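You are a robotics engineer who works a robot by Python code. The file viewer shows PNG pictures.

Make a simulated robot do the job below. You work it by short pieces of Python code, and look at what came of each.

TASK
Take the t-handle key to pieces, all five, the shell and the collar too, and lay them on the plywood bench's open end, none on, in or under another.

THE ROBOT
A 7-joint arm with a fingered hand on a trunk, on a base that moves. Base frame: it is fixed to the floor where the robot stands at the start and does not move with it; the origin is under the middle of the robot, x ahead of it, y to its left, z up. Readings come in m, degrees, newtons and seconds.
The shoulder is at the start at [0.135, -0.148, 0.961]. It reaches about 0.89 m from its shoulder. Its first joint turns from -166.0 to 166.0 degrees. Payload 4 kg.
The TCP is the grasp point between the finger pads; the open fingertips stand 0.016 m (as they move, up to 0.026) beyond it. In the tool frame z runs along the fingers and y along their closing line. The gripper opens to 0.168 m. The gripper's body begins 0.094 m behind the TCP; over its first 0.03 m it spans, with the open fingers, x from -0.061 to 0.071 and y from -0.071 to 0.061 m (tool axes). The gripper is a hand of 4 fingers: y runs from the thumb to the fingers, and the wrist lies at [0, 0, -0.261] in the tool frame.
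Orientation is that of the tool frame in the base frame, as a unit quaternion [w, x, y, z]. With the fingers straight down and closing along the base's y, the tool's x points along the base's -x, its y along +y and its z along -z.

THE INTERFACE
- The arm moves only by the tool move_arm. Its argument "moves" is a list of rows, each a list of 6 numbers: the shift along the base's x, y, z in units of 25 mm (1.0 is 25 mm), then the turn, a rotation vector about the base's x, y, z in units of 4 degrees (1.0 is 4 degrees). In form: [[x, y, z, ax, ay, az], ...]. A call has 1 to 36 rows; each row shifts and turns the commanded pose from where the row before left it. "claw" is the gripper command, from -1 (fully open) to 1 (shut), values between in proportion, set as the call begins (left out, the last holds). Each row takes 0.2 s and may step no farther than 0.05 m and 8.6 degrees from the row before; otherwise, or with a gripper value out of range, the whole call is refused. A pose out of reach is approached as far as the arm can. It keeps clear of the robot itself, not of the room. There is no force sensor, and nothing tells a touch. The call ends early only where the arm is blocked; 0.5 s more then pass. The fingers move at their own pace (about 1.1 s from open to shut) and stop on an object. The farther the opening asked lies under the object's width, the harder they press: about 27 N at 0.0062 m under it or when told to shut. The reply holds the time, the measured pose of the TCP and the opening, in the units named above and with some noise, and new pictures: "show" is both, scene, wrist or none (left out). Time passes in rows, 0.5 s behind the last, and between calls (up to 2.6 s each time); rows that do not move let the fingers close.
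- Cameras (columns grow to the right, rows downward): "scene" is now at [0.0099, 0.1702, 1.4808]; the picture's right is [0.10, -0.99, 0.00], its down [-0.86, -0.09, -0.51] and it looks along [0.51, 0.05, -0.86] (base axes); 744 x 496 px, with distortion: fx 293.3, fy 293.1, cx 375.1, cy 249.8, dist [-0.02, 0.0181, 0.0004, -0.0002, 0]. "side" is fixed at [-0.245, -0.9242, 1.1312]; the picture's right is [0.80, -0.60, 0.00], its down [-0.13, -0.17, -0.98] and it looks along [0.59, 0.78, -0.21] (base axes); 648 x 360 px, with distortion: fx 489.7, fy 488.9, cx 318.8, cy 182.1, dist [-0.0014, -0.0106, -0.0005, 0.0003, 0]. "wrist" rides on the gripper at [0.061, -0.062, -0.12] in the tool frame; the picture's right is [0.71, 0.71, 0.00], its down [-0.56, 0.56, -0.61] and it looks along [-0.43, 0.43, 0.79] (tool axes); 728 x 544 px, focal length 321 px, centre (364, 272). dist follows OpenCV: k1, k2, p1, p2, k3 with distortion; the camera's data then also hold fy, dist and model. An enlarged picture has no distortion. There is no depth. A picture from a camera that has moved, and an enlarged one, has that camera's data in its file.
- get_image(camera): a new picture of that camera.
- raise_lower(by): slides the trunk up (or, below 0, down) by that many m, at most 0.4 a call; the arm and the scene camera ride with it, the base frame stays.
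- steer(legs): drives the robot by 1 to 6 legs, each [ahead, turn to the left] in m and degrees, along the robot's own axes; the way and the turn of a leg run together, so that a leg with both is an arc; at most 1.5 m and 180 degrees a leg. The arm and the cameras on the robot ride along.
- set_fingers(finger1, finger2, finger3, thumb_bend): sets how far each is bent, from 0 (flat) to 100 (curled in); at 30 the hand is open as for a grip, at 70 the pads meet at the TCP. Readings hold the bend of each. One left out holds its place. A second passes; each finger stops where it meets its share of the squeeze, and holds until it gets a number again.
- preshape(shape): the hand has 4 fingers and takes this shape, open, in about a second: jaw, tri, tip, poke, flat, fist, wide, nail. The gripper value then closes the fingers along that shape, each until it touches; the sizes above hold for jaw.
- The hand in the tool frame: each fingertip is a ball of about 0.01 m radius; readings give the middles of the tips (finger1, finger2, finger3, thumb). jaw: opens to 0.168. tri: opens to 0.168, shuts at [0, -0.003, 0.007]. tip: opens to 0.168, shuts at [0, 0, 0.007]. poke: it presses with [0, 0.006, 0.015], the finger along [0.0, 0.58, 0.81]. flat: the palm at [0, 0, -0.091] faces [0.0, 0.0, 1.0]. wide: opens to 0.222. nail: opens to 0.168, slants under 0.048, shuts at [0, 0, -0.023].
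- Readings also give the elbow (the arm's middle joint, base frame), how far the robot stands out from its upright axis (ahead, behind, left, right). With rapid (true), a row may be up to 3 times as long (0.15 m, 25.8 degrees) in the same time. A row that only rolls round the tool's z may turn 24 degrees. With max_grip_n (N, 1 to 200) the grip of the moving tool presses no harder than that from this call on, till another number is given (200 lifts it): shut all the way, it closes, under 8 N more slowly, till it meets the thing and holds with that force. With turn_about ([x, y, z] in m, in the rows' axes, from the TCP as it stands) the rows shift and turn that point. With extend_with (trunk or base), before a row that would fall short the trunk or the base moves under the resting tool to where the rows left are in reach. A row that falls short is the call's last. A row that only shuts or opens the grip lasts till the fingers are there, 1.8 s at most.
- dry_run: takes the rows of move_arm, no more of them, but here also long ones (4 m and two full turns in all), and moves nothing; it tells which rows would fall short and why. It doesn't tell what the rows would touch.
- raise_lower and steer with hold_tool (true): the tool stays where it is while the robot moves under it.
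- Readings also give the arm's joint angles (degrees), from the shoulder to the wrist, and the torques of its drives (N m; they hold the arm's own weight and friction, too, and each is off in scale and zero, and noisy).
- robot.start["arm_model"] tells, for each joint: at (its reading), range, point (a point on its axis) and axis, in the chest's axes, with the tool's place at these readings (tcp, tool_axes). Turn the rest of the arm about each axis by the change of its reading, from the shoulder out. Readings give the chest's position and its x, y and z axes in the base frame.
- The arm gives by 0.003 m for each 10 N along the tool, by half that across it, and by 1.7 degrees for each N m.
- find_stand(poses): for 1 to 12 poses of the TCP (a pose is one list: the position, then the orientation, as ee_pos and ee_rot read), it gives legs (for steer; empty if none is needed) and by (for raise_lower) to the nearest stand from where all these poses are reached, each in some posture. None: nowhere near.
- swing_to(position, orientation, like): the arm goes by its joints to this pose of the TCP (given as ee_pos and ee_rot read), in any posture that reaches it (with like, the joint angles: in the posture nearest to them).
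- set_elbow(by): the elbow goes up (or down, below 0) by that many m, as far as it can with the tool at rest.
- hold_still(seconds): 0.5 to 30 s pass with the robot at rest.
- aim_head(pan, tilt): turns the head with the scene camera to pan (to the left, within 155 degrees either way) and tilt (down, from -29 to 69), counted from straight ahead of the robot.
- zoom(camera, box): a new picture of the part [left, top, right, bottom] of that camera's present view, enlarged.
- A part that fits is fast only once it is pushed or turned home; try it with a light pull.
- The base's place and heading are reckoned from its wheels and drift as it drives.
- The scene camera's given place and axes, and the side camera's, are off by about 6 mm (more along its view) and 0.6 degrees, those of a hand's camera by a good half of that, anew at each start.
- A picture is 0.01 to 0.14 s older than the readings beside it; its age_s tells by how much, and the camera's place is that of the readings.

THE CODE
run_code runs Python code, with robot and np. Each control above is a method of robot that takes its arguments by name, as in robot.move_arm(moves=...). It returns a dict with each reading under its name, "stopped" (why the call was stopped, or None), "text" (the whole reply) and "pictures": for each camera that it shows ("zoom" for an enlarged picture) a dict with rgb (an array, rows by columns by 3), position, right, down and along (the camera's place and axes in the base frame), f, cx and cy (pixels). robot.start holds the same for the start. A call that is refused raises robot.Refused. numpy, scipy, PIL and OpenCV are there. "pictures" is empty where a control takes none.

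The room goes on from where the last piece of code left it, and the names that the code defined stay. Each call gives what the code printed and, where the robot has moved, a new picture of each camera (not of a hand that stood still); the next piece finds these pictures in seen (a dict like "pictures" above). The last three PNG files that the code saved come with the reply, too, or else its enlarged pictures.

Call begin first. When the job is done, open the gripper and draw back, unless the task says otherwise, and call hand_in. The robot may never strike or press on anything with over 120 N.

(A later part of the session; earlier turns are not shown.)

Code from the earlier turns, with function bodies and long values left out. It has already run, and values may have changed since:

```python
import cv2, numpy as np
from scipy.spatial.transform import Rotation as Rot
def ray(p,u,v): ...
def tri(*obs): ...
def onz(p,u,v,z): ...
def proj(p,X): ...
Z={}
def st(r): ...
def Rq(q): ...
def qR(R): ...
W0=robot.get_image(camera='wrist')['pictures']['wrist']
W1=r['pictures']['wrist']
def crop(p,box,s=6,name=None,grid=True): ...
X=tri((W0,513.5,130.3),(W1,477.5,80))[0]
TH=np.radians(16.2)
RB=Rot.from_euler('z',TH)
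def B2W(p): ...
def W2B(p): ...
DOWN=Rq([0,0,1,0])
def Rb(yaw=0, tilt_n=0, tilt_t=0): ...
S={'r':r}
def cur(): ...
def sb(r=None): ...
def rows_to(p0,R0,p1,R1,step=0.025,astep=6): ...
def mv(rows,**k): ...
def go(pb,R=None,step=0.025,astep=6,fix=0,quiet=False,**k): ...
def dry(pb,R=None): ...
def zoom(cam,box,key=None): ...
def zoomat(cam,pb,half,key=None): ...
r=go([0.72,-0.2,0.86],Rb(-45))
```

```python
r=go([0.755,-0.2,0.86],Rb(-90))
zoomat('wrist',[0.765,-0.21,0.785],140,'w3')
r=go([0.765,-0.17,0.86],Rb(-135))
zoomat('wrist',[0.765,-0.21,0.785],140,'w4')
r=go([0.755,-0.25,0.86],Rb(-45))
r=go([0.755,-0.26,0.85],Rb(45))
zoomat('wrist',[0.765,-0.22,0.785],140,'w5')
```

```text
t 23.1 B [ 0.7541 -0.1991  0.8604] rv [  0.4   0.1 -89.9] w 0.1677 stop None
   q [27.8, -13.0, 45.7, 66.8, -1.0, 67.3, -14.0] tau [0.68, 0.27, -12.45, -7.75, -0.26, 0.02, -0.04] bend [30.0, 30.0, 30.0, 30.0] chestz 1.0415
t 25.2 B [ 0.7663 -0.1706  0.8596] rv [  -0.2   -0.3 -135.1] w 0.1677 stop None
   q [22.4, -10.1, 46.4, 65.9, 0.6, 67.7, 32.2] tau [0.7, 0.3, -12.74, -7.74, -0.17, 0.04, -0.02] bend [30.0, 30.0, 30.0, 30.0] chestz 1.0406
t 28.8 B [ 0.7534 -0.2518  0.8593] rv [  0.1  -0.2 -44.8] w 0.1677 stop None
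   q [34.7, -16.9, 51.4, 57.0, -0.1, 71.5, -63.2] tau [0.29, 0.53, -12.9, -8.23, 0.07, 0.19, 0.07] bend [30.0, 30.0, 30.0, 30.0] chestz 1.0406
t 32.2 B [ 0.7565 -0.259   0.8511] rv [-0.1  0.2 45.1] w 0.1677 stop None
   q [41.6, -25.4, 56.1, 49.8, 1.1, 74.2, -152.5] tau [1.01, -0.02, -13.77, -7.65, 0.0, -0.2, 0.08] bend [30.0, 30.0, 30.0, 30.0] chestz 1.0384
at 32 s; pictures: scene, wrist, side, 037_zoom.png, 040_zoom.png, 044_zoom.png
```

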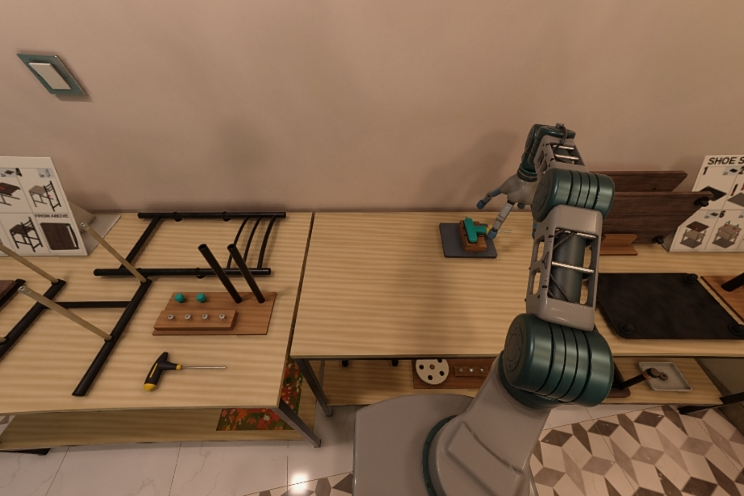

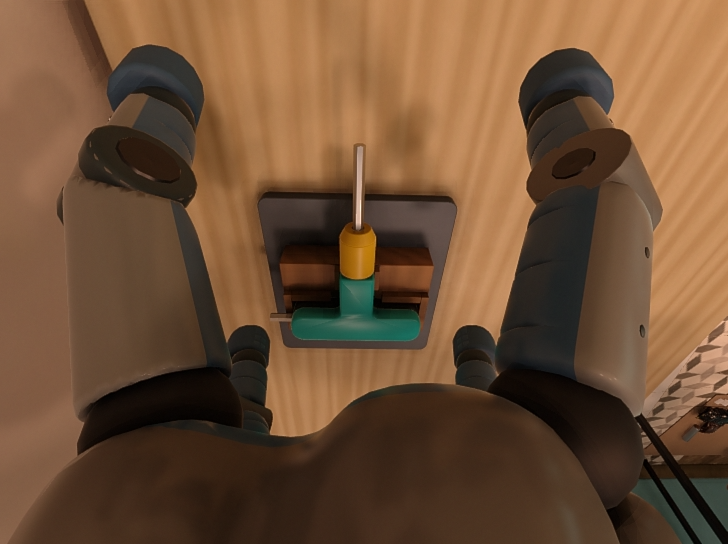

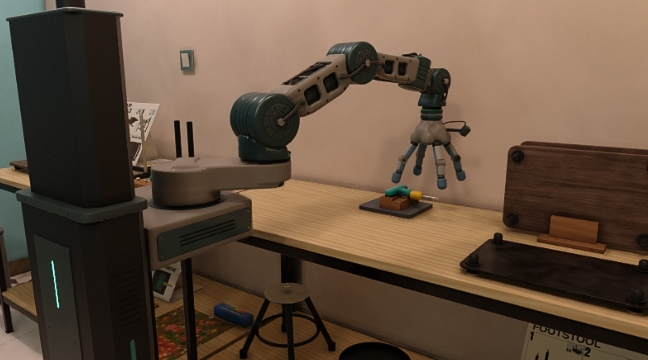

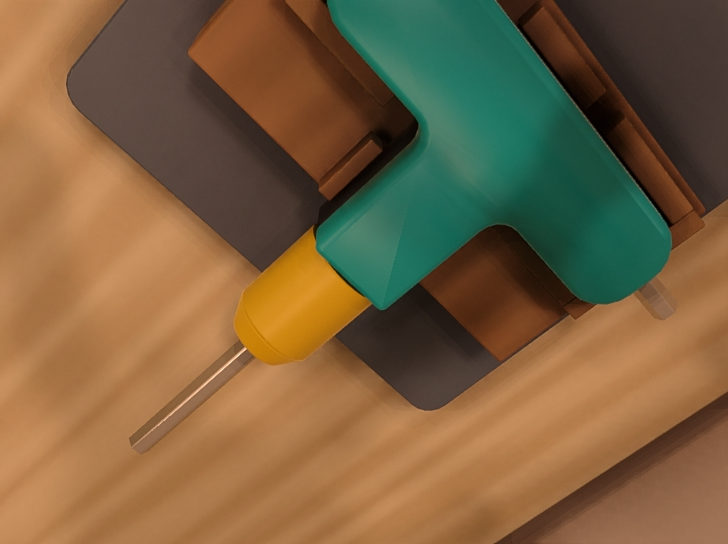

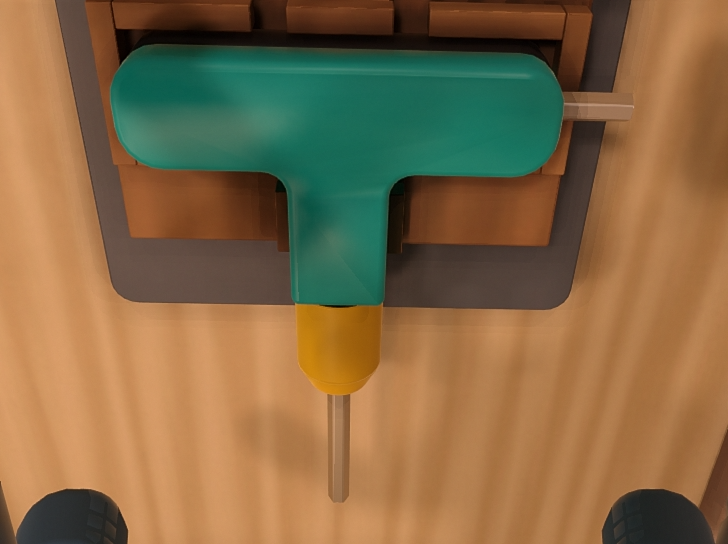

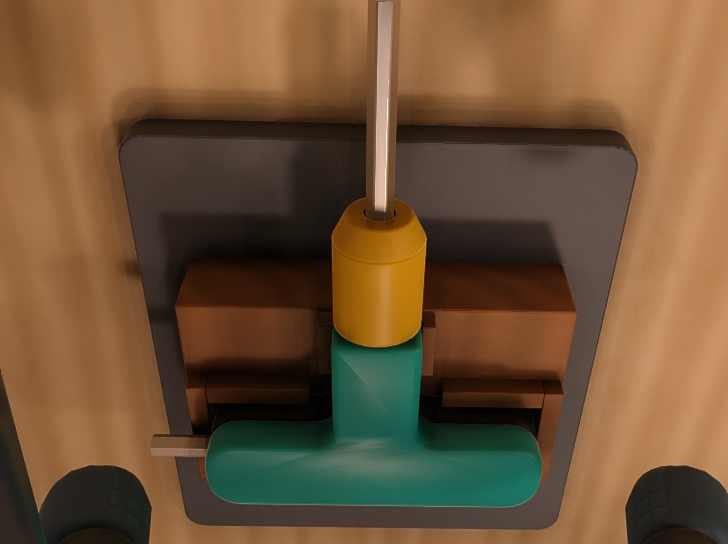

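```python
r=go([0.755,-0.23,0.88],Rb(-45))
r=go([0.73,-0.21,0.865],Rb(-45,0,-30))
zoomat('wrist',[0.765,-0.22,0.785],140,'w6')
r=go([0.755,-0.19,0.865],Rb(-135,-28,-10))
zoomat('wrist',[0.765,-0.21,0.785],140,'w7')
r=go([0.74,-0.2,0.88],Rb(-90))
```

```text
t 35.8 B [ 0.7568 -0.2307  0.8793] rv [ -0.4  -0.1 -45.1] w 0.1677 stop None
   q [34.1, -18.7, 48.8, 57.5, 1.4, 73.6, -61.8] tau [0.76, 0.29, -12.73, -8.32, -0.22, 0.18, 0.0] bend [30.0, 30.0, 30.0, 30.0] chestz 1.041
t 37.5 B [ 0.7284 -0.2088  0.8666] rv [ 11.8 -28.4 -43.8] w 0.1677 stop None
   q [54.3, -41.6, 25.3, 108.3, -6.5, 16.8, -54.3] tau [0.64, 0.62, -9.53, -7.77, -0.37, -0.94, -0.01] bend [30.0, 30.0, 30.0, 30.0] chestz 1.0415
t 41.0 B [ 0.7574 -0.1908  0.8634] rv [  -1.8  -37.5 -131.3] w 0.1677 stop None
   q [23.1, -28.5, 37.8, 89.4, 37.5, 38.3, 22.9] tau [0.57, -0.12, -11.16, -6.81, 1.18, -0.83, -0.02] bend [30.0, 30.0, 30.0, 30.0] chestz 1.0415
t 43.3 B [ 0.7395 -0.2006  0.88  ] rv [ -0.1  -0.1 -89.9] w 0.1677 stop None
   q [32.1, -18.7, 41.4, 70.4, 0.2, 68.1, -13.7] tau [0.57, 0.03, -12.11, -7.48, 0.02, 0.0, 0.02] bend [30.0, 30.0, 30.0, 30.0] chestz 1.0415
at 43 s; pictures: scene, wrist, side, 049_zoom.png, 052_zoom.png
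```

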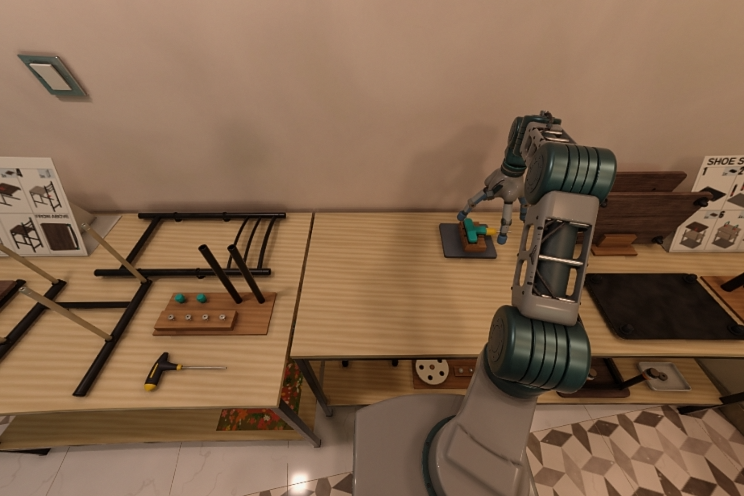

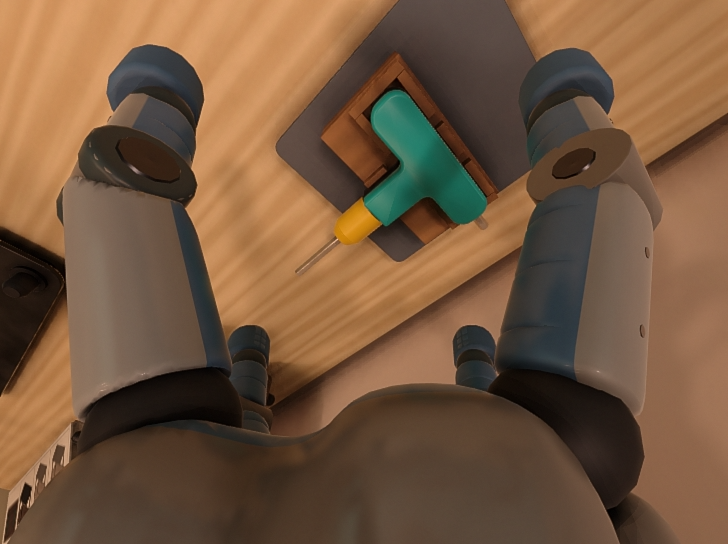

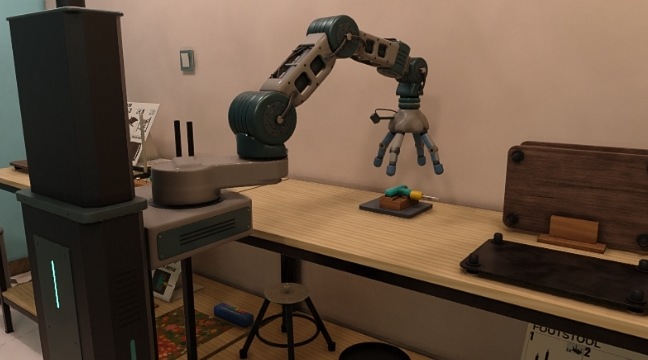

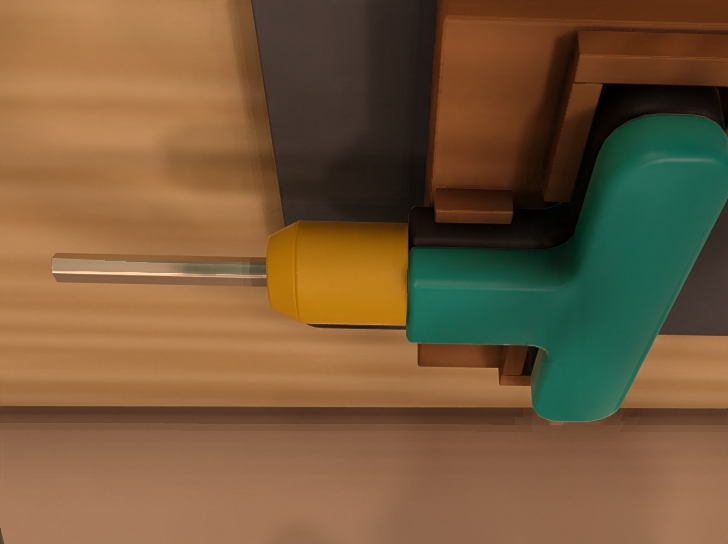

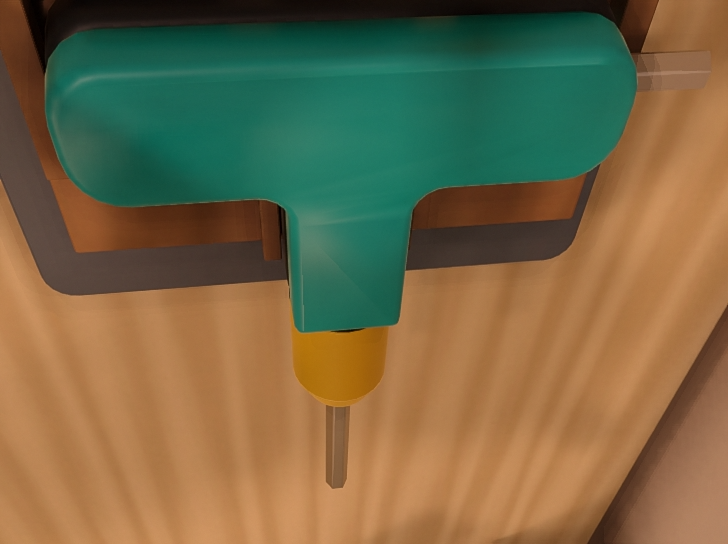

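```python
from scipy.optimize import least_squares
OBS={'A':dict(w1=(548,112),w2=(393,25),w3=(188,52),w4=(131,237),w5=(577,313),w6=(444,16),w7=(74,253)),
'B':dict(w1=(262,388),w2=(386,405),w3=(502,361),w4=(549,246),w5=(176,305),w6=(418,365),w7=(571,218)),
'tip':dict(w1=(72,14),w2=(25,261),w3=(135,445),w4=(338,498),w6=(52,267),w7=(336,485)),
'bit':dict(w1=(351,523),w2=(534,462),w3=(665,312),w4=(632,107),w5=(153,445),w7=(709,70)),
'Abot':dict(w1=(549,82),w5=(563,265))}
def camfix(p,x):
    M=np.c_[p['right'],p['down'],p['along']]
    q=dict(p);q['position']=p['position']+M@x[:3];M2=M@Rot.from_rotvec(x[3:6]).as_matrix()
    q['right'],q['down'],q['along']=M2.T;return q
names=list(OBS);views=['w%d'%i for i in range(1,8)]
X0=[tri(*[(Z[k],*uv) for k,uv in OBS[n].items()]) for n in names]
for n,x in zip(names,X0):print(n,W2B(x[0]),np.array(x[1]))
def res(x):
    out=[x[:3]/0.003,x[3:6]/np.radians(0.4)]
    pv=x[6+3*len(names):].reshape(-1,6)
    out+= [(pv[:,:3]/0.0004).ravel(),(pv[:,3:]/np.radians(0.08)).ravel()]
    for i,n in enumerate(names):
        for k,uv in OBS[n].items():
            out.append((proj(camfix(Z[k],x[:6]+pv[views.index(k)]),x[6+3*i:9+3*i])-uv)/1.5)
    return np.concatenate(out)
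sol=least_squares(res,np.r_[np.zeros(6),np.concatenate([x[0] for x in X0]),np.zeros(6*7)],x_scale=0.001)
HE=sol.x[:6];print(HE[:3],np.degrees(HE[3:]),sol.cost)
cov=np.linalg.inv(sol.jac.T@sol.jac);sd=np.sqrt(np.diag(cov));print(sd[:6])
for i,n in enumerate(names):print(n,W2B(sol.x[6+3*i:9+3*i]),sd[6+3*i:9+3*i])
print(sol.x[21:].reshape(-1,6))
```

```text
A [ 0.7015 -0.2024  0.7784] [0.0019 0.0007 0.0015 0.0017 0.0025 0.0001 0.0012]
B [ 0.8171 -0.2058  0.7779] [0.0016 0.0005 0.0017 0.0011 0.0024 0.0003 0.0008]
tip [ 0.7558 -0.2946  0.7917] [0.0018 0.0009 0.0015 0.0008 0.0004 0.0002]
bit [ 0.8291 -0.1613  0.7899] [0.0019 0.0005 0.0022 0.0015 0.002  0.0001]
Abot [ 0.7035 -0.2031  0.7536] [0.0009 0.0009]
[-0.0001  0.0003  0.0014] [-0.1213  0.3734 -0.0295] 13.442665122670206
[0.0009 0.001  0.0014 0.0031 0.0039 0.0043]
A [ 0.7023 -0.2019  0.7801] [0.0005 0.0004 0.0014]
B [ 0.8165 -0.2045  0.7799] [0.0006 0.0005 0.0014]
tip [ 0.7568 -0.2927  0.793 ] [0.0006 0.0007 0.0013]
bit [ 0.8281 -0.1606  0.7919] [0.0007 0.0008 0.0013]
Abot [ 0.7024 -0.2016  0.7548] [0.0006 0.0007 0.0018]
[[ 0.0001  0.0001 -0.     -0.0003  0.0002 -0.    ]
 [-0.0003 -0.0002 -0.      0.0004 -0.001   0.0002]
 [ 0.0001  0.0004 -0.0002 -0.0011  0.0005 -0.    ]
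 [-0.     -0.0002  0.0001  0.0008 -0.0001  0.0003]
 [ 0.0003  0.0001  0.     -0.0004  0.0008  0.0002]
 [-0.      0.0003  0.0001 -0.0007  0.0001 -0.0004]
 [-0.0001 -0.0005  0.0001  0.0012 -0.0001 -0.0002]]
at 43 s; pictures: none, as the robot has not moved
```

```python
def C(p): return camfix(Z[p] if isinstance(p,str) else p,HE)
def oz(k,u,v,z): return W2B(onz(C(k),u,v,z))
def T(*o):
    X,e=tri(*[(C(k),u,v) for k,u,v in o]);return W2B(X),np.array(e)
za=0.7925
for n,k,u,v in [('col back','w2',367,267),('col nose','w2',231,266),('col cone','w2',262,266),('col s1','w2',320,219),('col s2','w2',320,315),('col l','w5',332,290),('col r','w5',426,290),('col l','w4',297,340),('col r','w4',381,340),('blade','w5',366,150),('blade','w5',396,150),('nose','w5',380,213)]: print(n,oz(k,u,v,za))
print('neck top corner near',T(('w2',371,246),('w3',319,247),('w4',294,302),('w6',412,279)))
print('neck top corner far',T(('w2',370,331),('w3',383,307),('w4',381,303),('w6',411,341)))
print('fence near top corner',T(('w2',506,43),('w6',577,53),('w1',598,210)))
print('neck fence',T(('w2',393,202),('w6',434,208),('w1',427,238)))
for n,k,u,v in [('near end','w4',110,105),('far end','w4',565,115),('near end','w5',542,460),('far end','w5',205,460),('back','w2',645,220),('front','w2',526,180),('neck','w4',289,250),('neck','w4',387,250)]: print(n,oz(k,u,v,0.802))
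for n,k,u,v in [('plate r','w4',340,305),('plate near','w4',90,170),('plate far','w4',600,160),('plate l','w5',370,527),('plate r top','w5',480,143)]: print(n,oz(k,u,v,0.7548))
p=oz('w5',480,143,0.7548)
o,d=ray(C('w5'),480,126);o=W2B(o);d=W2B(d);print('plate bottom',o+d*(p[1]-o[1])/d[1])
```

```text
col back [ 0.7589 -0.2078  0.7925]
col nose [ 0.7587 -0.2416  0.7925]
col cone [ 0.7587 -0.2339  0.7925]
col s1 [ 0.7451 -0.2188  0.7925]
col s2 [ 0.7738 -0.2203  0.7925]
col l [ 0.7718 -0.219   0.7925]
col r [ 0.7473 -0.219   0.7925]
col l [ 0.7469 -0.2285  0.7925]
col r [ 0.7705 -0.2284  0.7925]
blade [ 0.7625 -0.2587  0.7925]
blade [ 0.7555 -0.2588  0.7925]
nose [ 0.7593 -0.242   0.7925]
neck top corner near (array([ 0.7475, -0.207 ,  0.8026]), array([0.0013, 0.0006, 0.0012, 0.0001]))
neck top corner far (array([ 0.7698, -0.2071,  0.8038]), array([0.0004, 0.0007, 0.0007, 0.0003]))
fence near top corner (array([ 0.7092, -0.1758,  0.7793]), array([0.002 , 0.0004, 0.0016]))
neck fence (array([ 0.7463, -0.2019,  0.7828]), array([0.0006, 0.0003, 0.0004]))
near end [ 0.7105 -0.1564  0.802 ]
far end [ 0.8103 -0.1585  0.802 ]
near end [ 0.712 -0.165  0.802]
far end [ 0.8103 -0.165   0.802 ]
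back [ 0.7394 -0.144   0.802 ]
front [ 0.7293 -0.1719  0.802 ]
neck [ 0.7474 -0.1932  0.802 ]
neck [ 0.7715 -0.1932  0.802 ]
plate r [ 0.7576 -0.2429  0.7548]
plate near [ 0.6858 -0.195   0.7548]
plate far [ 0.834  -0.1916  0.7548]
plate l [ 0.7639 -0.0757  0.7548]
plate r top [ 0.7315 -0.2427  0.7548]
plate bottom [ 0.7305 -0.2427  0.7435]
at 43 s; pictures: none, as the robot has not moved
```

```python
p=robot.start['pictures']['scene'];s=robot.start['pictures']['side']
X,e=tri((p,548,114),(s,517,155));print('board knob',W2B(X),e)
X,e=tri((p,523,158),(s,511,219));print('board knob low',W2B(X),e)
r=robot.preshape(shape='tip');S['r']=r;print(r['fingertips'],r['bend'],r['gripper_width'])
def claw_for(w): return float(np.clip(1-2*w/0.168,-1,1))
r=mv([[0]*6]*4,claw=claw_for(0.05));print(r['fingertips'],r['bend'],r['gripper_width'])
KY=-1.5
r=go([0.759,-0.2225,0.85],Rb(-90+KY),fix=1)
zoomat('side',[0.759,-0.22,0.81],60)
```

```text
board knob [ 0.7501 -0.4966  0.937 ] [0.004161112674847868, 0.004161112674848074]
board knob low [ 0.749  -0.4942  0.7713] [0.00667445550759059, 0.006674455507590662]
[[0.1229, 0.0007, -0.0114], [-0.0006, 0.0931, 0.0068], [-0.1218, 0.0, -0.0112], [0.0005, -0.0934, 0.0069]] [6.0, 30.0, 6.0, 30.0] 0.1677
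[[0.124, 0.0003, -0.013], [0.0004, 0.0339, 0.0061], [-0.1234, -0.0006, -0.0133], [-0.0003, -0.0339, 0.0054]] [4.0, 58.0, 4.0, 58.0] 0.0509
t 48.4 B [ 0.7593 -0.2226  0.8511] rv [  0.1  -0.3 -91.5] w 0.0509 stop None
   q [31.0, -15.4, 49.5, 62.2, 0.3, 67.9, -14.4] tau [0.75, 0.11, -12.99, -7.6, 0.03, 0.07, 0.03] bend [4.0, 58.0, 4.0, 58.0] chestz 1.0415
at 48 s; pictures: scene, wrist, side, 060_zoom.png
```

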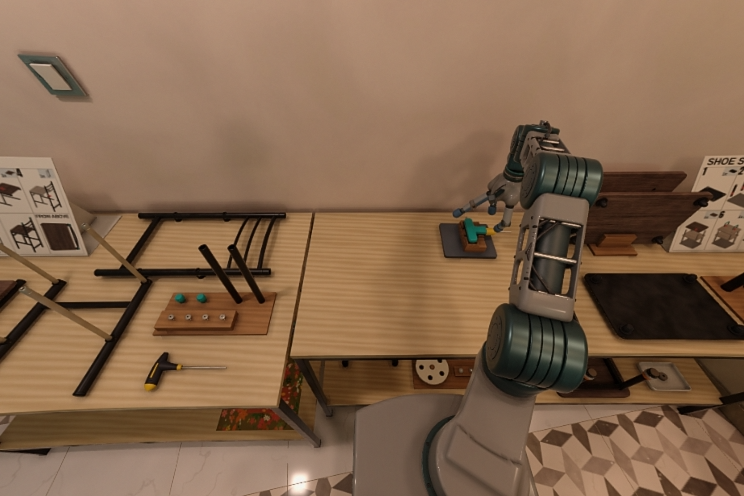

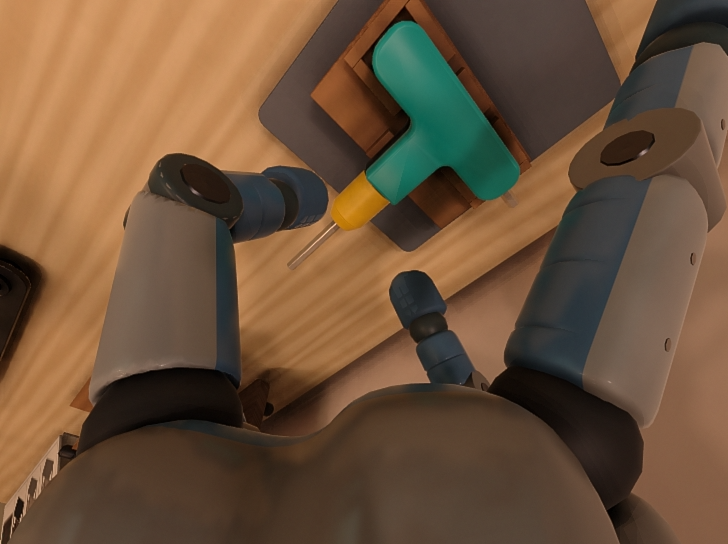

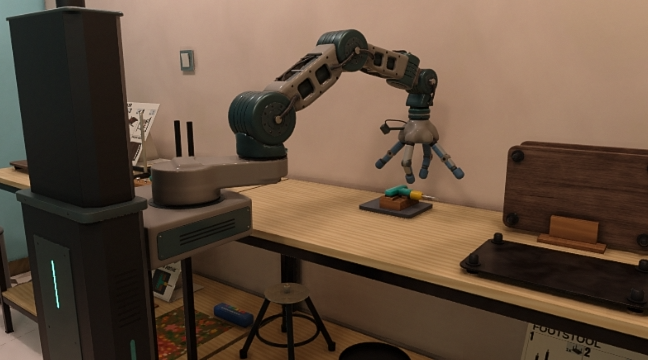

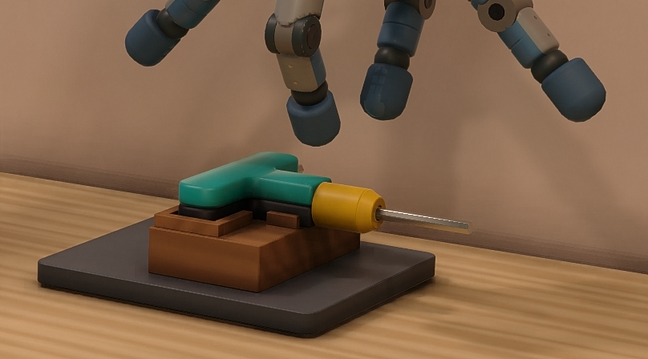

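```python
r=go([0.759,-0.2225,0.7975],Rb(-90+KY),step=0.012,fix=1)
zoomat('side',[0.759,-0.22,0.80],50,'s_pre')
zoomat('wrist',[0.759,-0.22,0.79],150,'w_pre')
```

```text
t 50.3 B [ 0.7596 -0.2238  0.7972] rv [  0.2  -0.4 -91.5] w 0.0509 stop None
   q [30.9, -15.2, 54.6, 63.9, 0.3, 61.2, -14.5] tau [0.71, 0.44, -13.16, -7.8, -0.23, 0.21, 0.03] bend [4.0, 58.0, 4.0, 58.0] chestz 1.0415
at 50 s; pictures: scene, wrist, side, 065_zoom.png, 067_zoom.png
```

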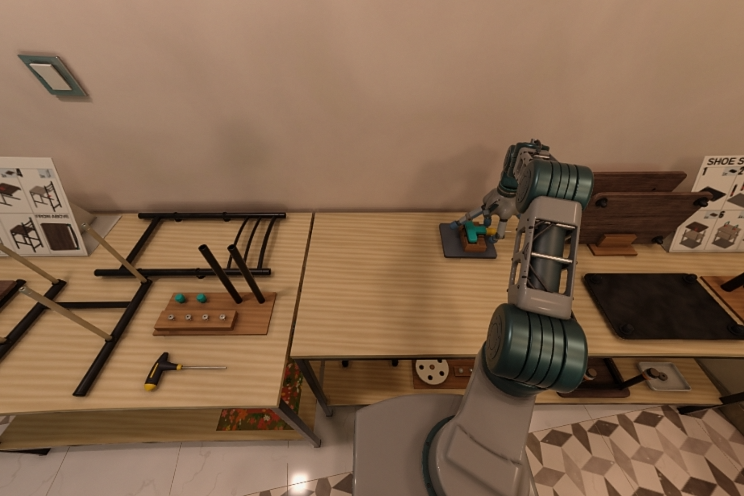

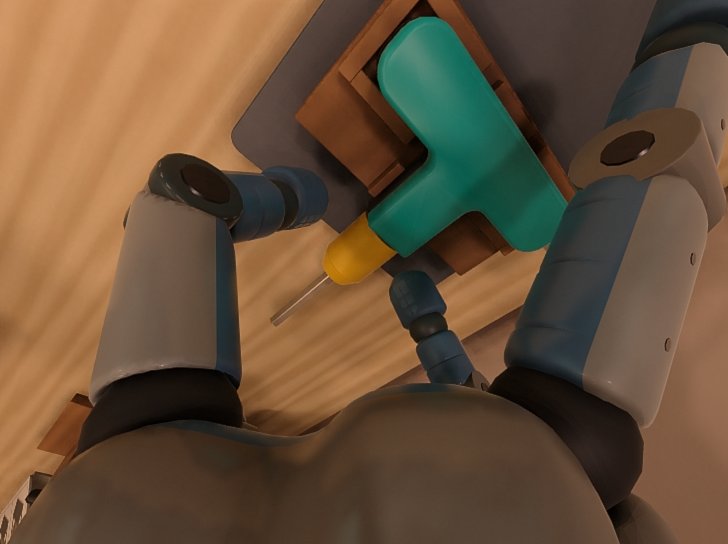

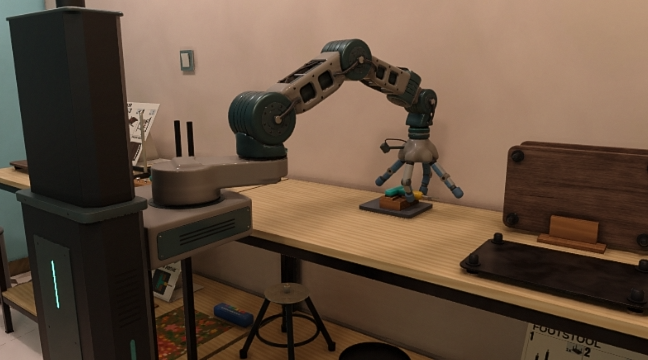

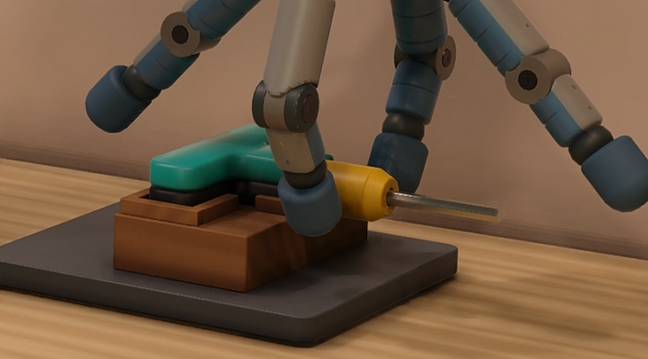

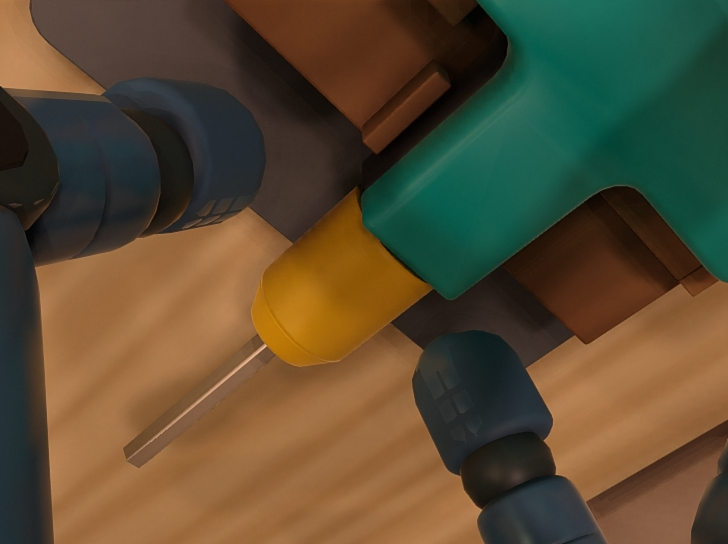

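```python
r=mv([[0]*6]*3,claw=claw_for(0.034));sb()
r=mv([[0]*6]*3,claw=1,max_grip_n=20);sb();print(r['fingertips'])
zoomat('side',[0.759,-0.22,0.80],50,'s_g')
zoomat('wrist',[0.759,-0.22,0.79],150,'w_g')
```

```text
t 51.9 B [ 0.7595 -0.2238  0.7972] rv [  0.1  -0.4 -91.5] w 0.0343 stop None
   q [30.9, -15.2, 54.6, 63.9, 0.3, 61.2, -14.5] tau [0.73, 0.31, -13.18, -7.17, -0.08, 0.04, 0.05] bend [5.0, 62.0, 5.0, 62.0] chestz 1.0415
t 53.9 B [ 0.7595 -0.2238  0.797 ] rv [  0.1  -0.4 -91.5] w 0.0197 stop None
   q [30.9, -15.2, 54.7, 63.9, 0.3, 61.2, -14.5] tau [0.58, 0.34, -13.33, -7.96, -0.08, 0.0, 0.05] bend [22.0, 66.0, 22.0, 65.0] chestz 1.0415
[[0.1039, -0.0006, 0.0024], [0.0002, 0.0169, 0.0058], [-0.104, 0.0003, 0.0018], [-0.0001, -0.018, 0.0063]]
at 54 s; pictures: scene, wrist, side, 072_zoom.png, 074_zoom.png
```

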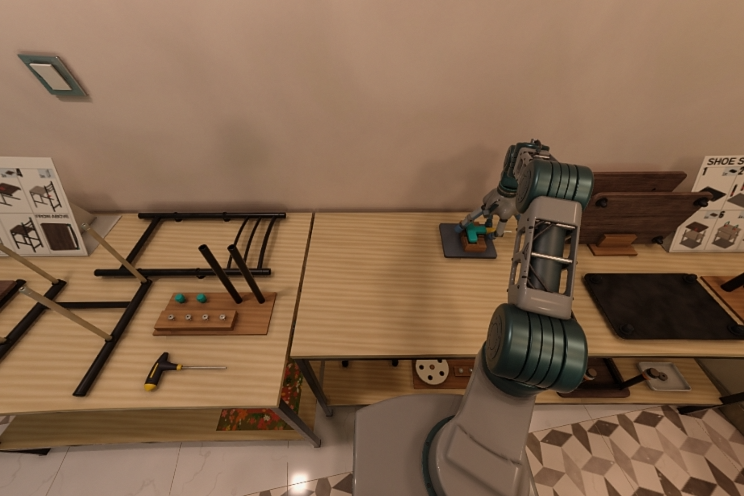

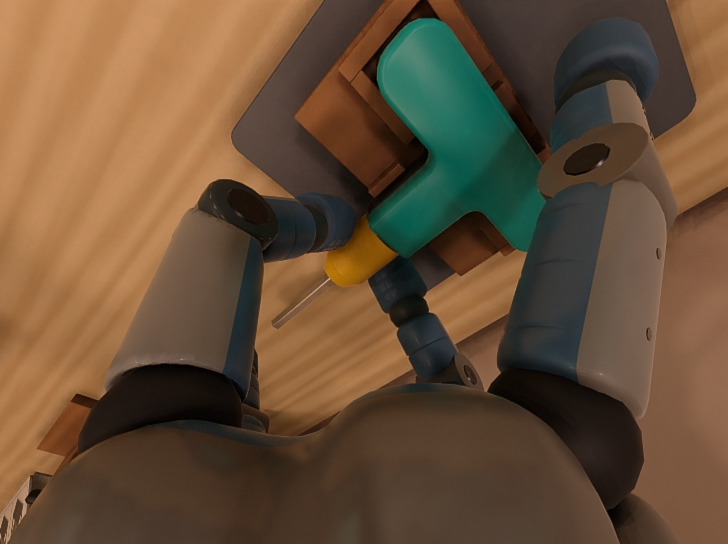

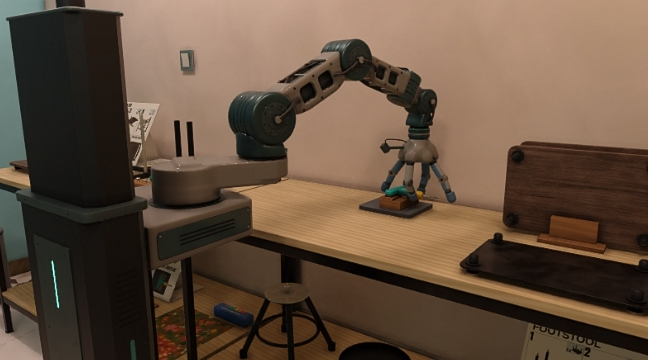

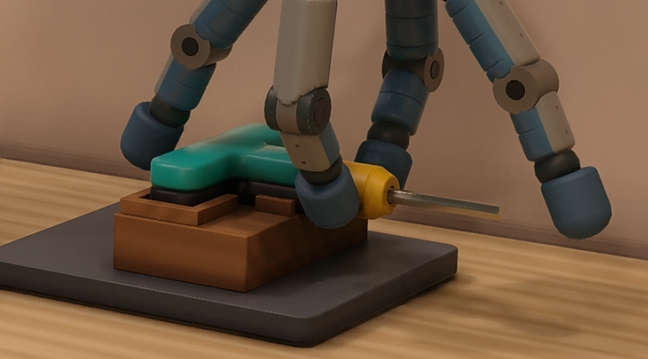

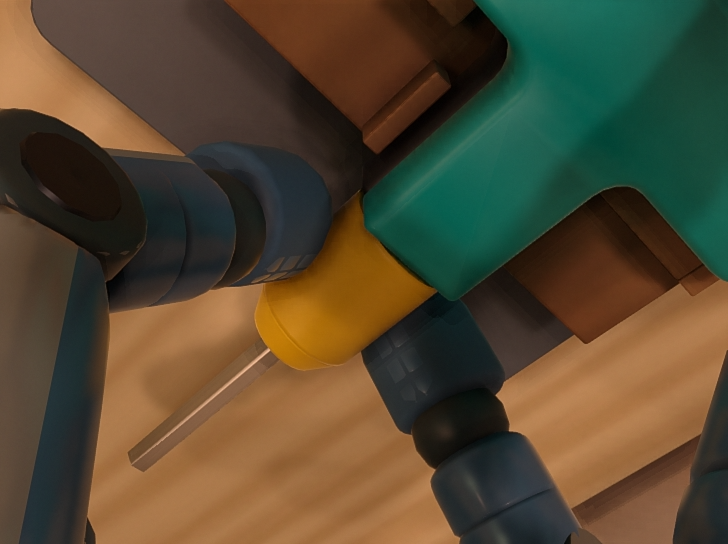

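```python
r=robot.set_fingers(finger1=0,finger3=0);S['r']=r;sb();print(r['fingertips'])
zoomat('side',[0.759,-0.22,0.80],50,'s_g')
dry([0.757,-0.32,0.7975],Rb(-90+KY,10,0))
dry([0.757,-0.32,0.7975],Rb(-90+KY,15,0))
```

```text
t 54.9 B [ 0.7596 -0.2238  0.7971] rv [  0.1  -0.4 -91.5] w 0.1118 stop None
   q [30.9, -15.2, 54.7, 63.9, 0.3, 61.2, -14.5] tau [0.65, 0.22, -13.24, -7.57, -0.11, 0.07, 0.04] bend [5.0, 66.0, 5.0, 65.0] chestz 1.0415
[[0.1241, 0.0, -0.0129], [0.0002, 0.0169, 0.0058], [-0.1243, -0.0005, -0.013], [-0.0001, -0.018, 0.0063]]
would fall short: row 3 (row 3: the arm can't take that pose from this posture; short by 0.027 m and 3.0 degrees; no clear posture reaches the last pose from here; it does with the base 0.1 m ahead and 0.0 to the left; it does with the tool turned by [4.0, -14.0, -3.0] degrees about the base axes; with extend_with the robot looks for a place from which the rows are in reach)
fingertips at the last pose, as now bent (base frame): [[0.785, 0.02, 0.833], [0.833, -0.09, 0.793], [0.848, -0.216, 0.789], [0.798, -0.099, 0.793]]
would fall short: row 2, 3 (row 2: the arm can't take that pose from this posture; short by 0.011 m and 2.0 degrees; no clear posture reaches the last pose from here; it does with the base 0.1 m ahead and 0.0 to the left; it does with the tool turned by [4.0, -14.0, -4.0] degrees about the base axes; with extend_with the robot looks for a place from which the rows are in reach)
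fingertips at the last pose, as now bent (base frame): [[0.786, 0.017, 0.844], [0.833, -0.089, 0.793], [0.847, -0.214, 0.778], [0.798, -0.098, 0.793]]
at 55 s; pictures: scene, wrist, side, 078_zoom.png
```

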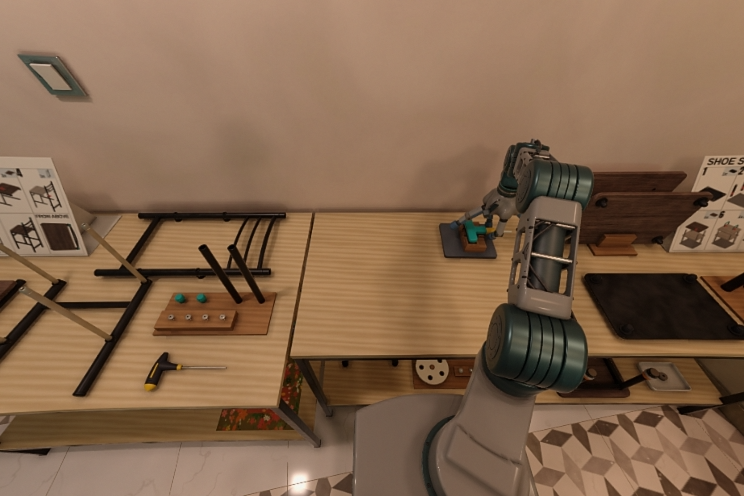

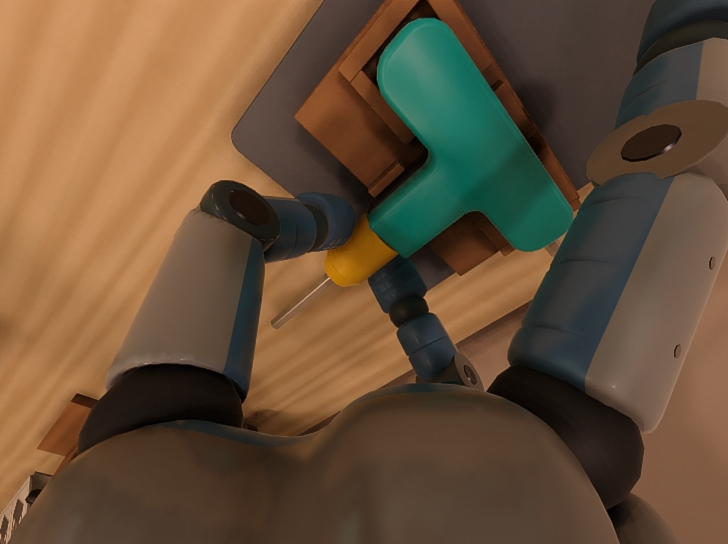

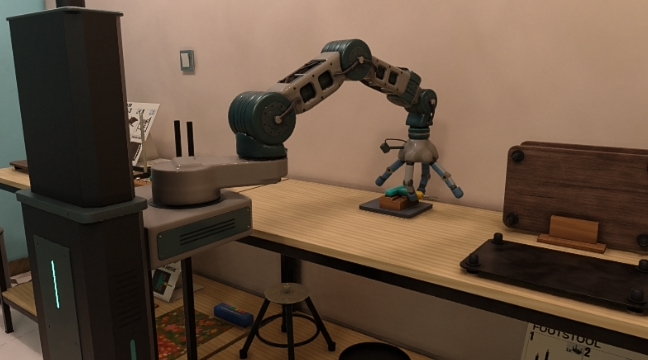

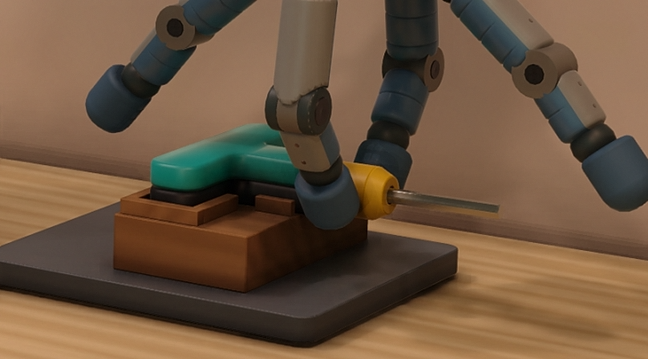

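```python
def RK(yaw,a_n=0,a_t=0,ky=None):
    return RB*Rot.from_euler('z',KY if ky is None else ky,degrees=True)*Rot.from_euler('y',a_t,degrees=True)*Rot.from_euler('x',a_n,degrees=True)*Rot.from_euler('z',yaw,degrees=True)*DOWN
def tcp_for(pb,R,d=0.0055): return np.array(pb)-d*W2B(R.apply([0,0,1]))
r=mv([[0]*6]*3,claw=claw_for(0.048));sb();print(r['shape'],r['fingertips'])
Rc=RK(-90,9,-15)
dry(tcp_for([0.757,-0.32,0.7925],Rc),Rc)
r=go(tcp_for([0.7593,-0.2225,0.7925],Rc),Rc,astep=3,fix=2)
print(tcp_for([0.7593,-0.2225,0.7925],Rc))
dry(tcp_for([0.757,-0.32,0.7925],Rc),Rc)
zoomat('side',[0.759,-0.22,0.80],50,'s_pre')
zoomat('wrist',[0.759,-0.22,0.79],150,'w_pre')
```

```text
t 56.5 B [ 0.7595 -0.2238  0.7972] rv [  0.1  -0.4 -91.5] w 0.0491 stop None
   q [30.9, -15.2, 54.6, 63.9, 0.3, 61.2, -14.5] tau [0.59, 0.32, -12.81, -7.41, -0.09, 0.06, 0.0] bend [5.0, 59.0, 5.0, 58.0] chestz 1.0415
tip [[0.1241, 0.0, -0.0129], [0.0003, 0.0335, 0.007], [-0.1243, -0.0005, -0.013], [0.0, -0.0341, 0.0058]]
every row is in reach
fingertips at the last pose, as now bent (base frame): [[0.776, 0.017, 0.831], [0.848, -0.087, 0.801], [0.849, -0.216, 0.792], [0.784, -0.104, 0.784]]
t 59.1 B [ 0.7559 -0.2236  0.797 ] rv [ 18.5  -5.1 -89.9] w 0.0492 stop None
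   q [42.7, -21.0, 46.9, 81.6, -17.4, 39.1, -8.7] tau [0.51, 0.52, -12.43, -6.96, -0.59, -0.55, 0.06] bend [5.0, 59.0, 5.0, 58.0] chestz 1.0422
[ 0.7579 -0.2233  0.7977]
every row is in reach
fingertips at the last pose, as now bent (base frame): [[0.778, 0.017, 0.828], [0.85, -0.087, 0.8], [0.851, -0.217, 0.79], [0.786, -0.104, 0.783]]
at 59 s; pictures: scene, wrist, side, 089_zoom.png, 091_zoom.png
```

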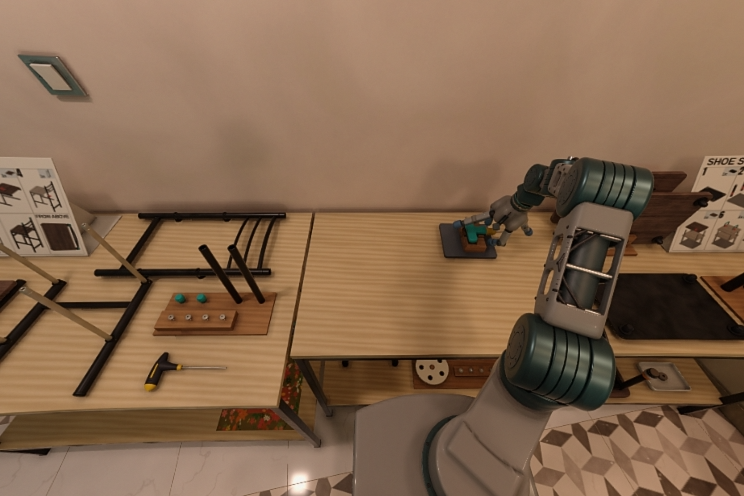

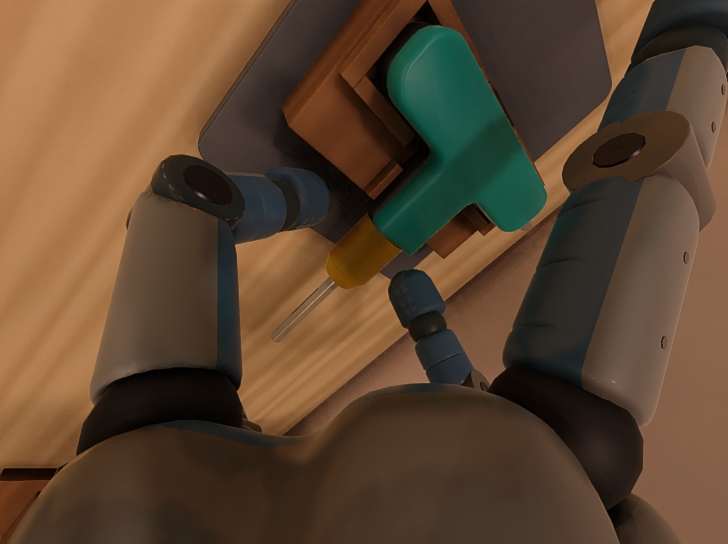

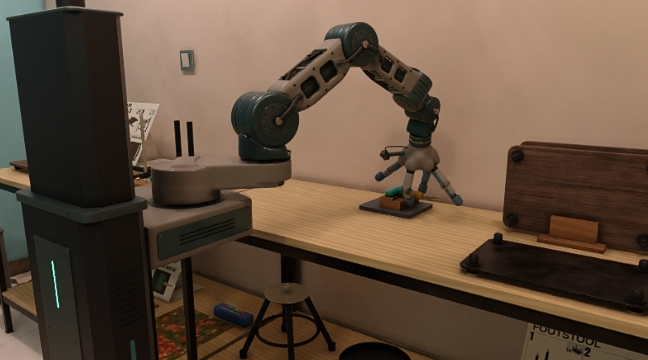

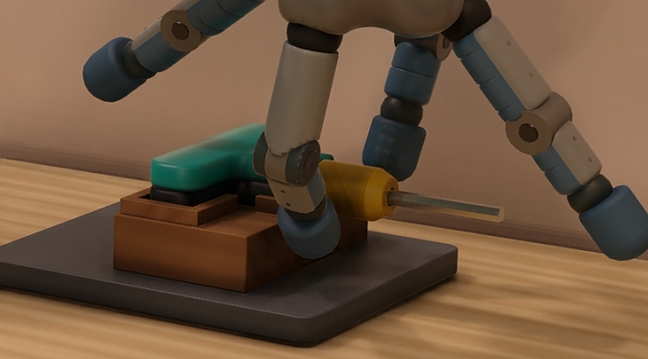

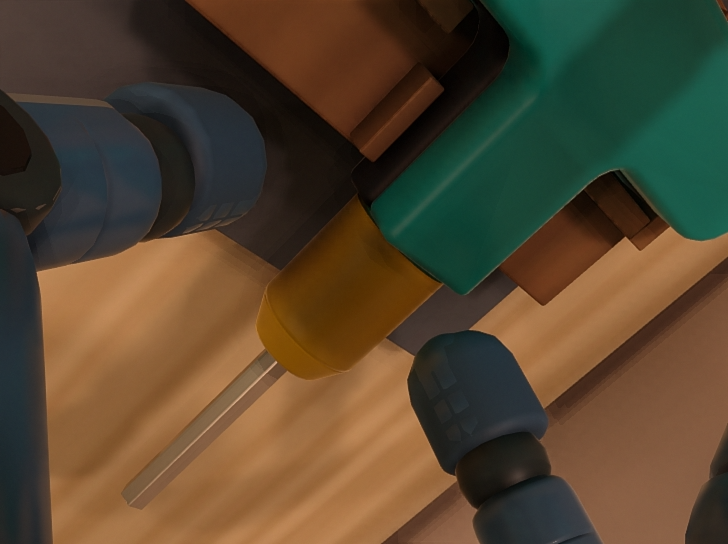

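```python
def cmdpos():
    import re,ast
    tx=robot.dry_run(moves=[[0]*6])['text'];F=np.array(ast.literal_eval(tx.split('(base frame):')[1].strip().split('\n')[0]))
    p,R=cur();f=R.apply(np.array(S['r']['fingertips']));return W2B((F-f).mean(0))
print(cmdpos())
r=mv([[0]*6]*3);sb()
r=go(tcp_for([0.7593,-0.2225,0.7925],Rc),Rc);print(cmdpos())
r=mv([[0]*6]*2,claw=claw_for(0.032));sb()
```

```text
[ 0.7576 -0.2235  0.7972]
t 59.7 B [ 0.7557 -0.2236  0.7971] rv [ 18.5  -5.1 -89.9] w 0.0492 stop None
   q [42.7, -21.0, 46.9, 81.6, -17.4, 39.1, -8.7] tau [0.68, 0.19, -12.11, -7.21, -0.74, -0.49, 0.03] bend [5.0, 59.0, 5.0, 58.0] chestz 1.0422
t 60.3 B [ 0.7588 -0.2236  0.7969] rv [ 18.8  -4.5 -89.4] w 0.0492 stop None
   q [42.4, -20.3, 47.9, 80.0, -18.4, 40.0, -8.6] tau [0.79, 0.26, -12.43, -7.13, -0.89, -0.5, 0.04] bend [5.0, 59.0, 5.0, 58.0] chestz 1.0422
[ 0.7601 -0.2229  0.7977]
t 61.4 B [ 0.7589 -0.2235  0.7972] rv [ 19.   -4.6 -89.5] w 0.0313 stop None
   q [42.4, -20.3, 47.8, 80.1, -18.4, 39.9, -8.6] tau [0.87, 0.31, -12.46, -7.14, -0.74, -0.39, 0.03] bend [5.0, 63.0, 5.0, 62.0] chestz 1.0422
at 61 s; pictures: scene, wrist, side
```

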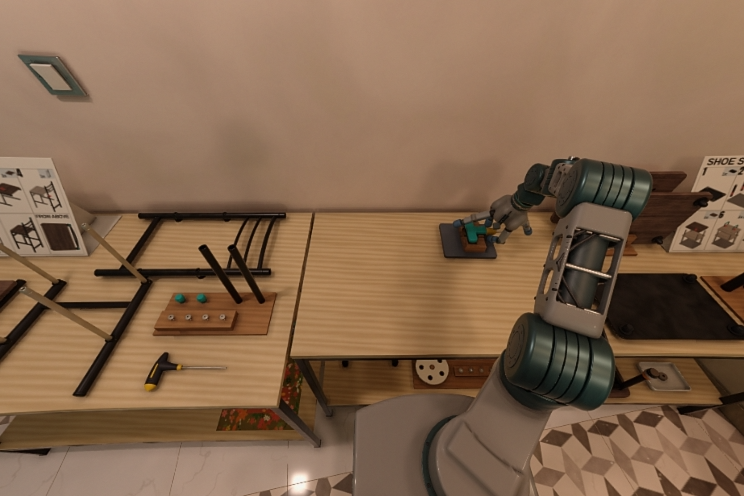

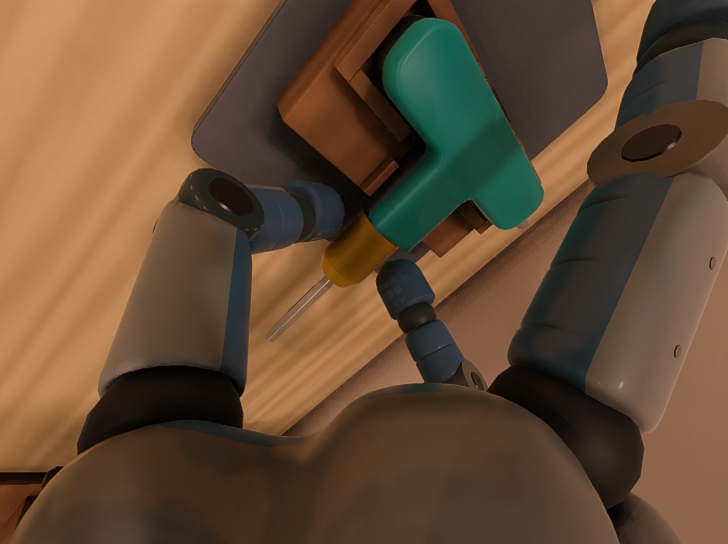

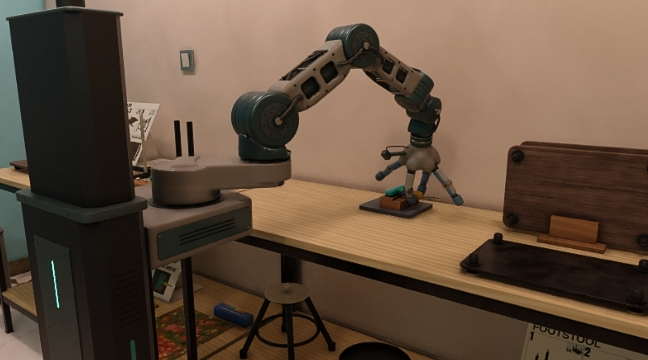

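```python
def rel(db,step=0.004,**k):
    d=B2W(db);n=int(max(1,np.ceil(np.linalg.norm(d)/step-1e-6)))
    r=mv([list(map(float,np.r_[d/n/0.025,0,0,0]))]*n,**k);sb();return r
def fingers(**k):
    r=robot.set_fingers(**k);S['r']=r;sb();print('  ',r['fingertips']);return r
r=mv([[0]*6]*3,claw=1,max_grip_n=20);sb();print(r['fingertips'])
fingers(finger1=0,finger3=0)
AX=np.array([np.sin(np.radians(KY)),-np.cos(np.radians(KY)),0]);print(AX)
zoomat('side',[0.759,-0.22,0.80],50,'s_g')
for i in range(3): rel(AX*0.002,step=0.001)
zoomat('side',[0.759,-0.22,0.80],50,'s_g2')
zoomat('wrist',[0.759,-0.22,0.79],150,'w_g2')
```

```text
t 63.1 B [ 0.759  -0.2233  0.7969] rv [ 19.   -4.6 -89.5] w 0.0207 stop None
   q [42.4, -20.4, 47.8, 80.1, -18.4, 39.8, -8.6] tau [0.62, 0.37, -12.82, -7.71, -0.68, -0.63, 0.05] bend [20.0, 67.0, 20.0, 65.0] chestz 1.0422
[[0.1062, 0.0003, 0.0012], [0.0009, 0.0174, 0.0055], [-0.1063, -0.0001, 0.0014], [0.0002, -0.0181, 0.0058]]
t 64.1 B [ 0.759  -0.2235  0.7969] rv [ 19.   -4.6 -89.5] w 0.1108 stop None
   q [42.4, -20.3, 47.9, 80.1, -18.4, 39.9, -8.6] tau [0.67, 0.2, -12.5, -7.5, -0.8, -0.56, 0.03] bend [6.0, 67.0, 6.0, 65.0] chestz 1.0422
   [[0.123, 0.0001, -0.0127], [0.0009, 0.0174, 0.0055], [-0.1244, 0.0002, -0.0127], [0.0002, -0.0181, 0.0058]]
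[-0.0262 -0.9997  0.    ]
t 65.0 B [ 0.7601 -0.2257  0.7975] rv [ 18.9  -4.6 -89.3] w 0.1103 stop None
   q [42.4, -20.2, 48.0, 79.9, -18.5, 40.1, -8.6] tau [1.43, 1.11, -12.78, -8.32, -0.32, -0.79, -0.02] bend [7.0, 67.0, 5.0, 65.0] chestz 1.0422
t 65.6 B [ 0.7602 -0.2261  0.7972] rv [ 18.8  -4.5 -89.3] w 0.1103 stop None
   q [42.4, -20.1, 48.1, 79.6, -18.7, 40.2, -8.7] tau [2.24, 2.22, -13.19, -8.98, 0.55, -1.12, -0.02] bend [7.0, 67.0, 5.0, 65.0] chestz 1.0422
t 66.2 B [ 0.7594 -0.2258  0.7971] rv [ 18.8  -4.4 -89.2] w 0.1103 stop None
   q [42.4, -20.0, 48.3, 79.4, -18.8, 40.4, -8.8] tau [3.44, 3.19, -13.44, -9.66, 1.43, -1.29, -0.01] bend [7.0, 67.0, 5.0, 65.0] chestz 1.0422
at 66 s; pictures: scene, wrist, side, 102_zoom.png, 107_zoom.png, 109_zoom.png
```

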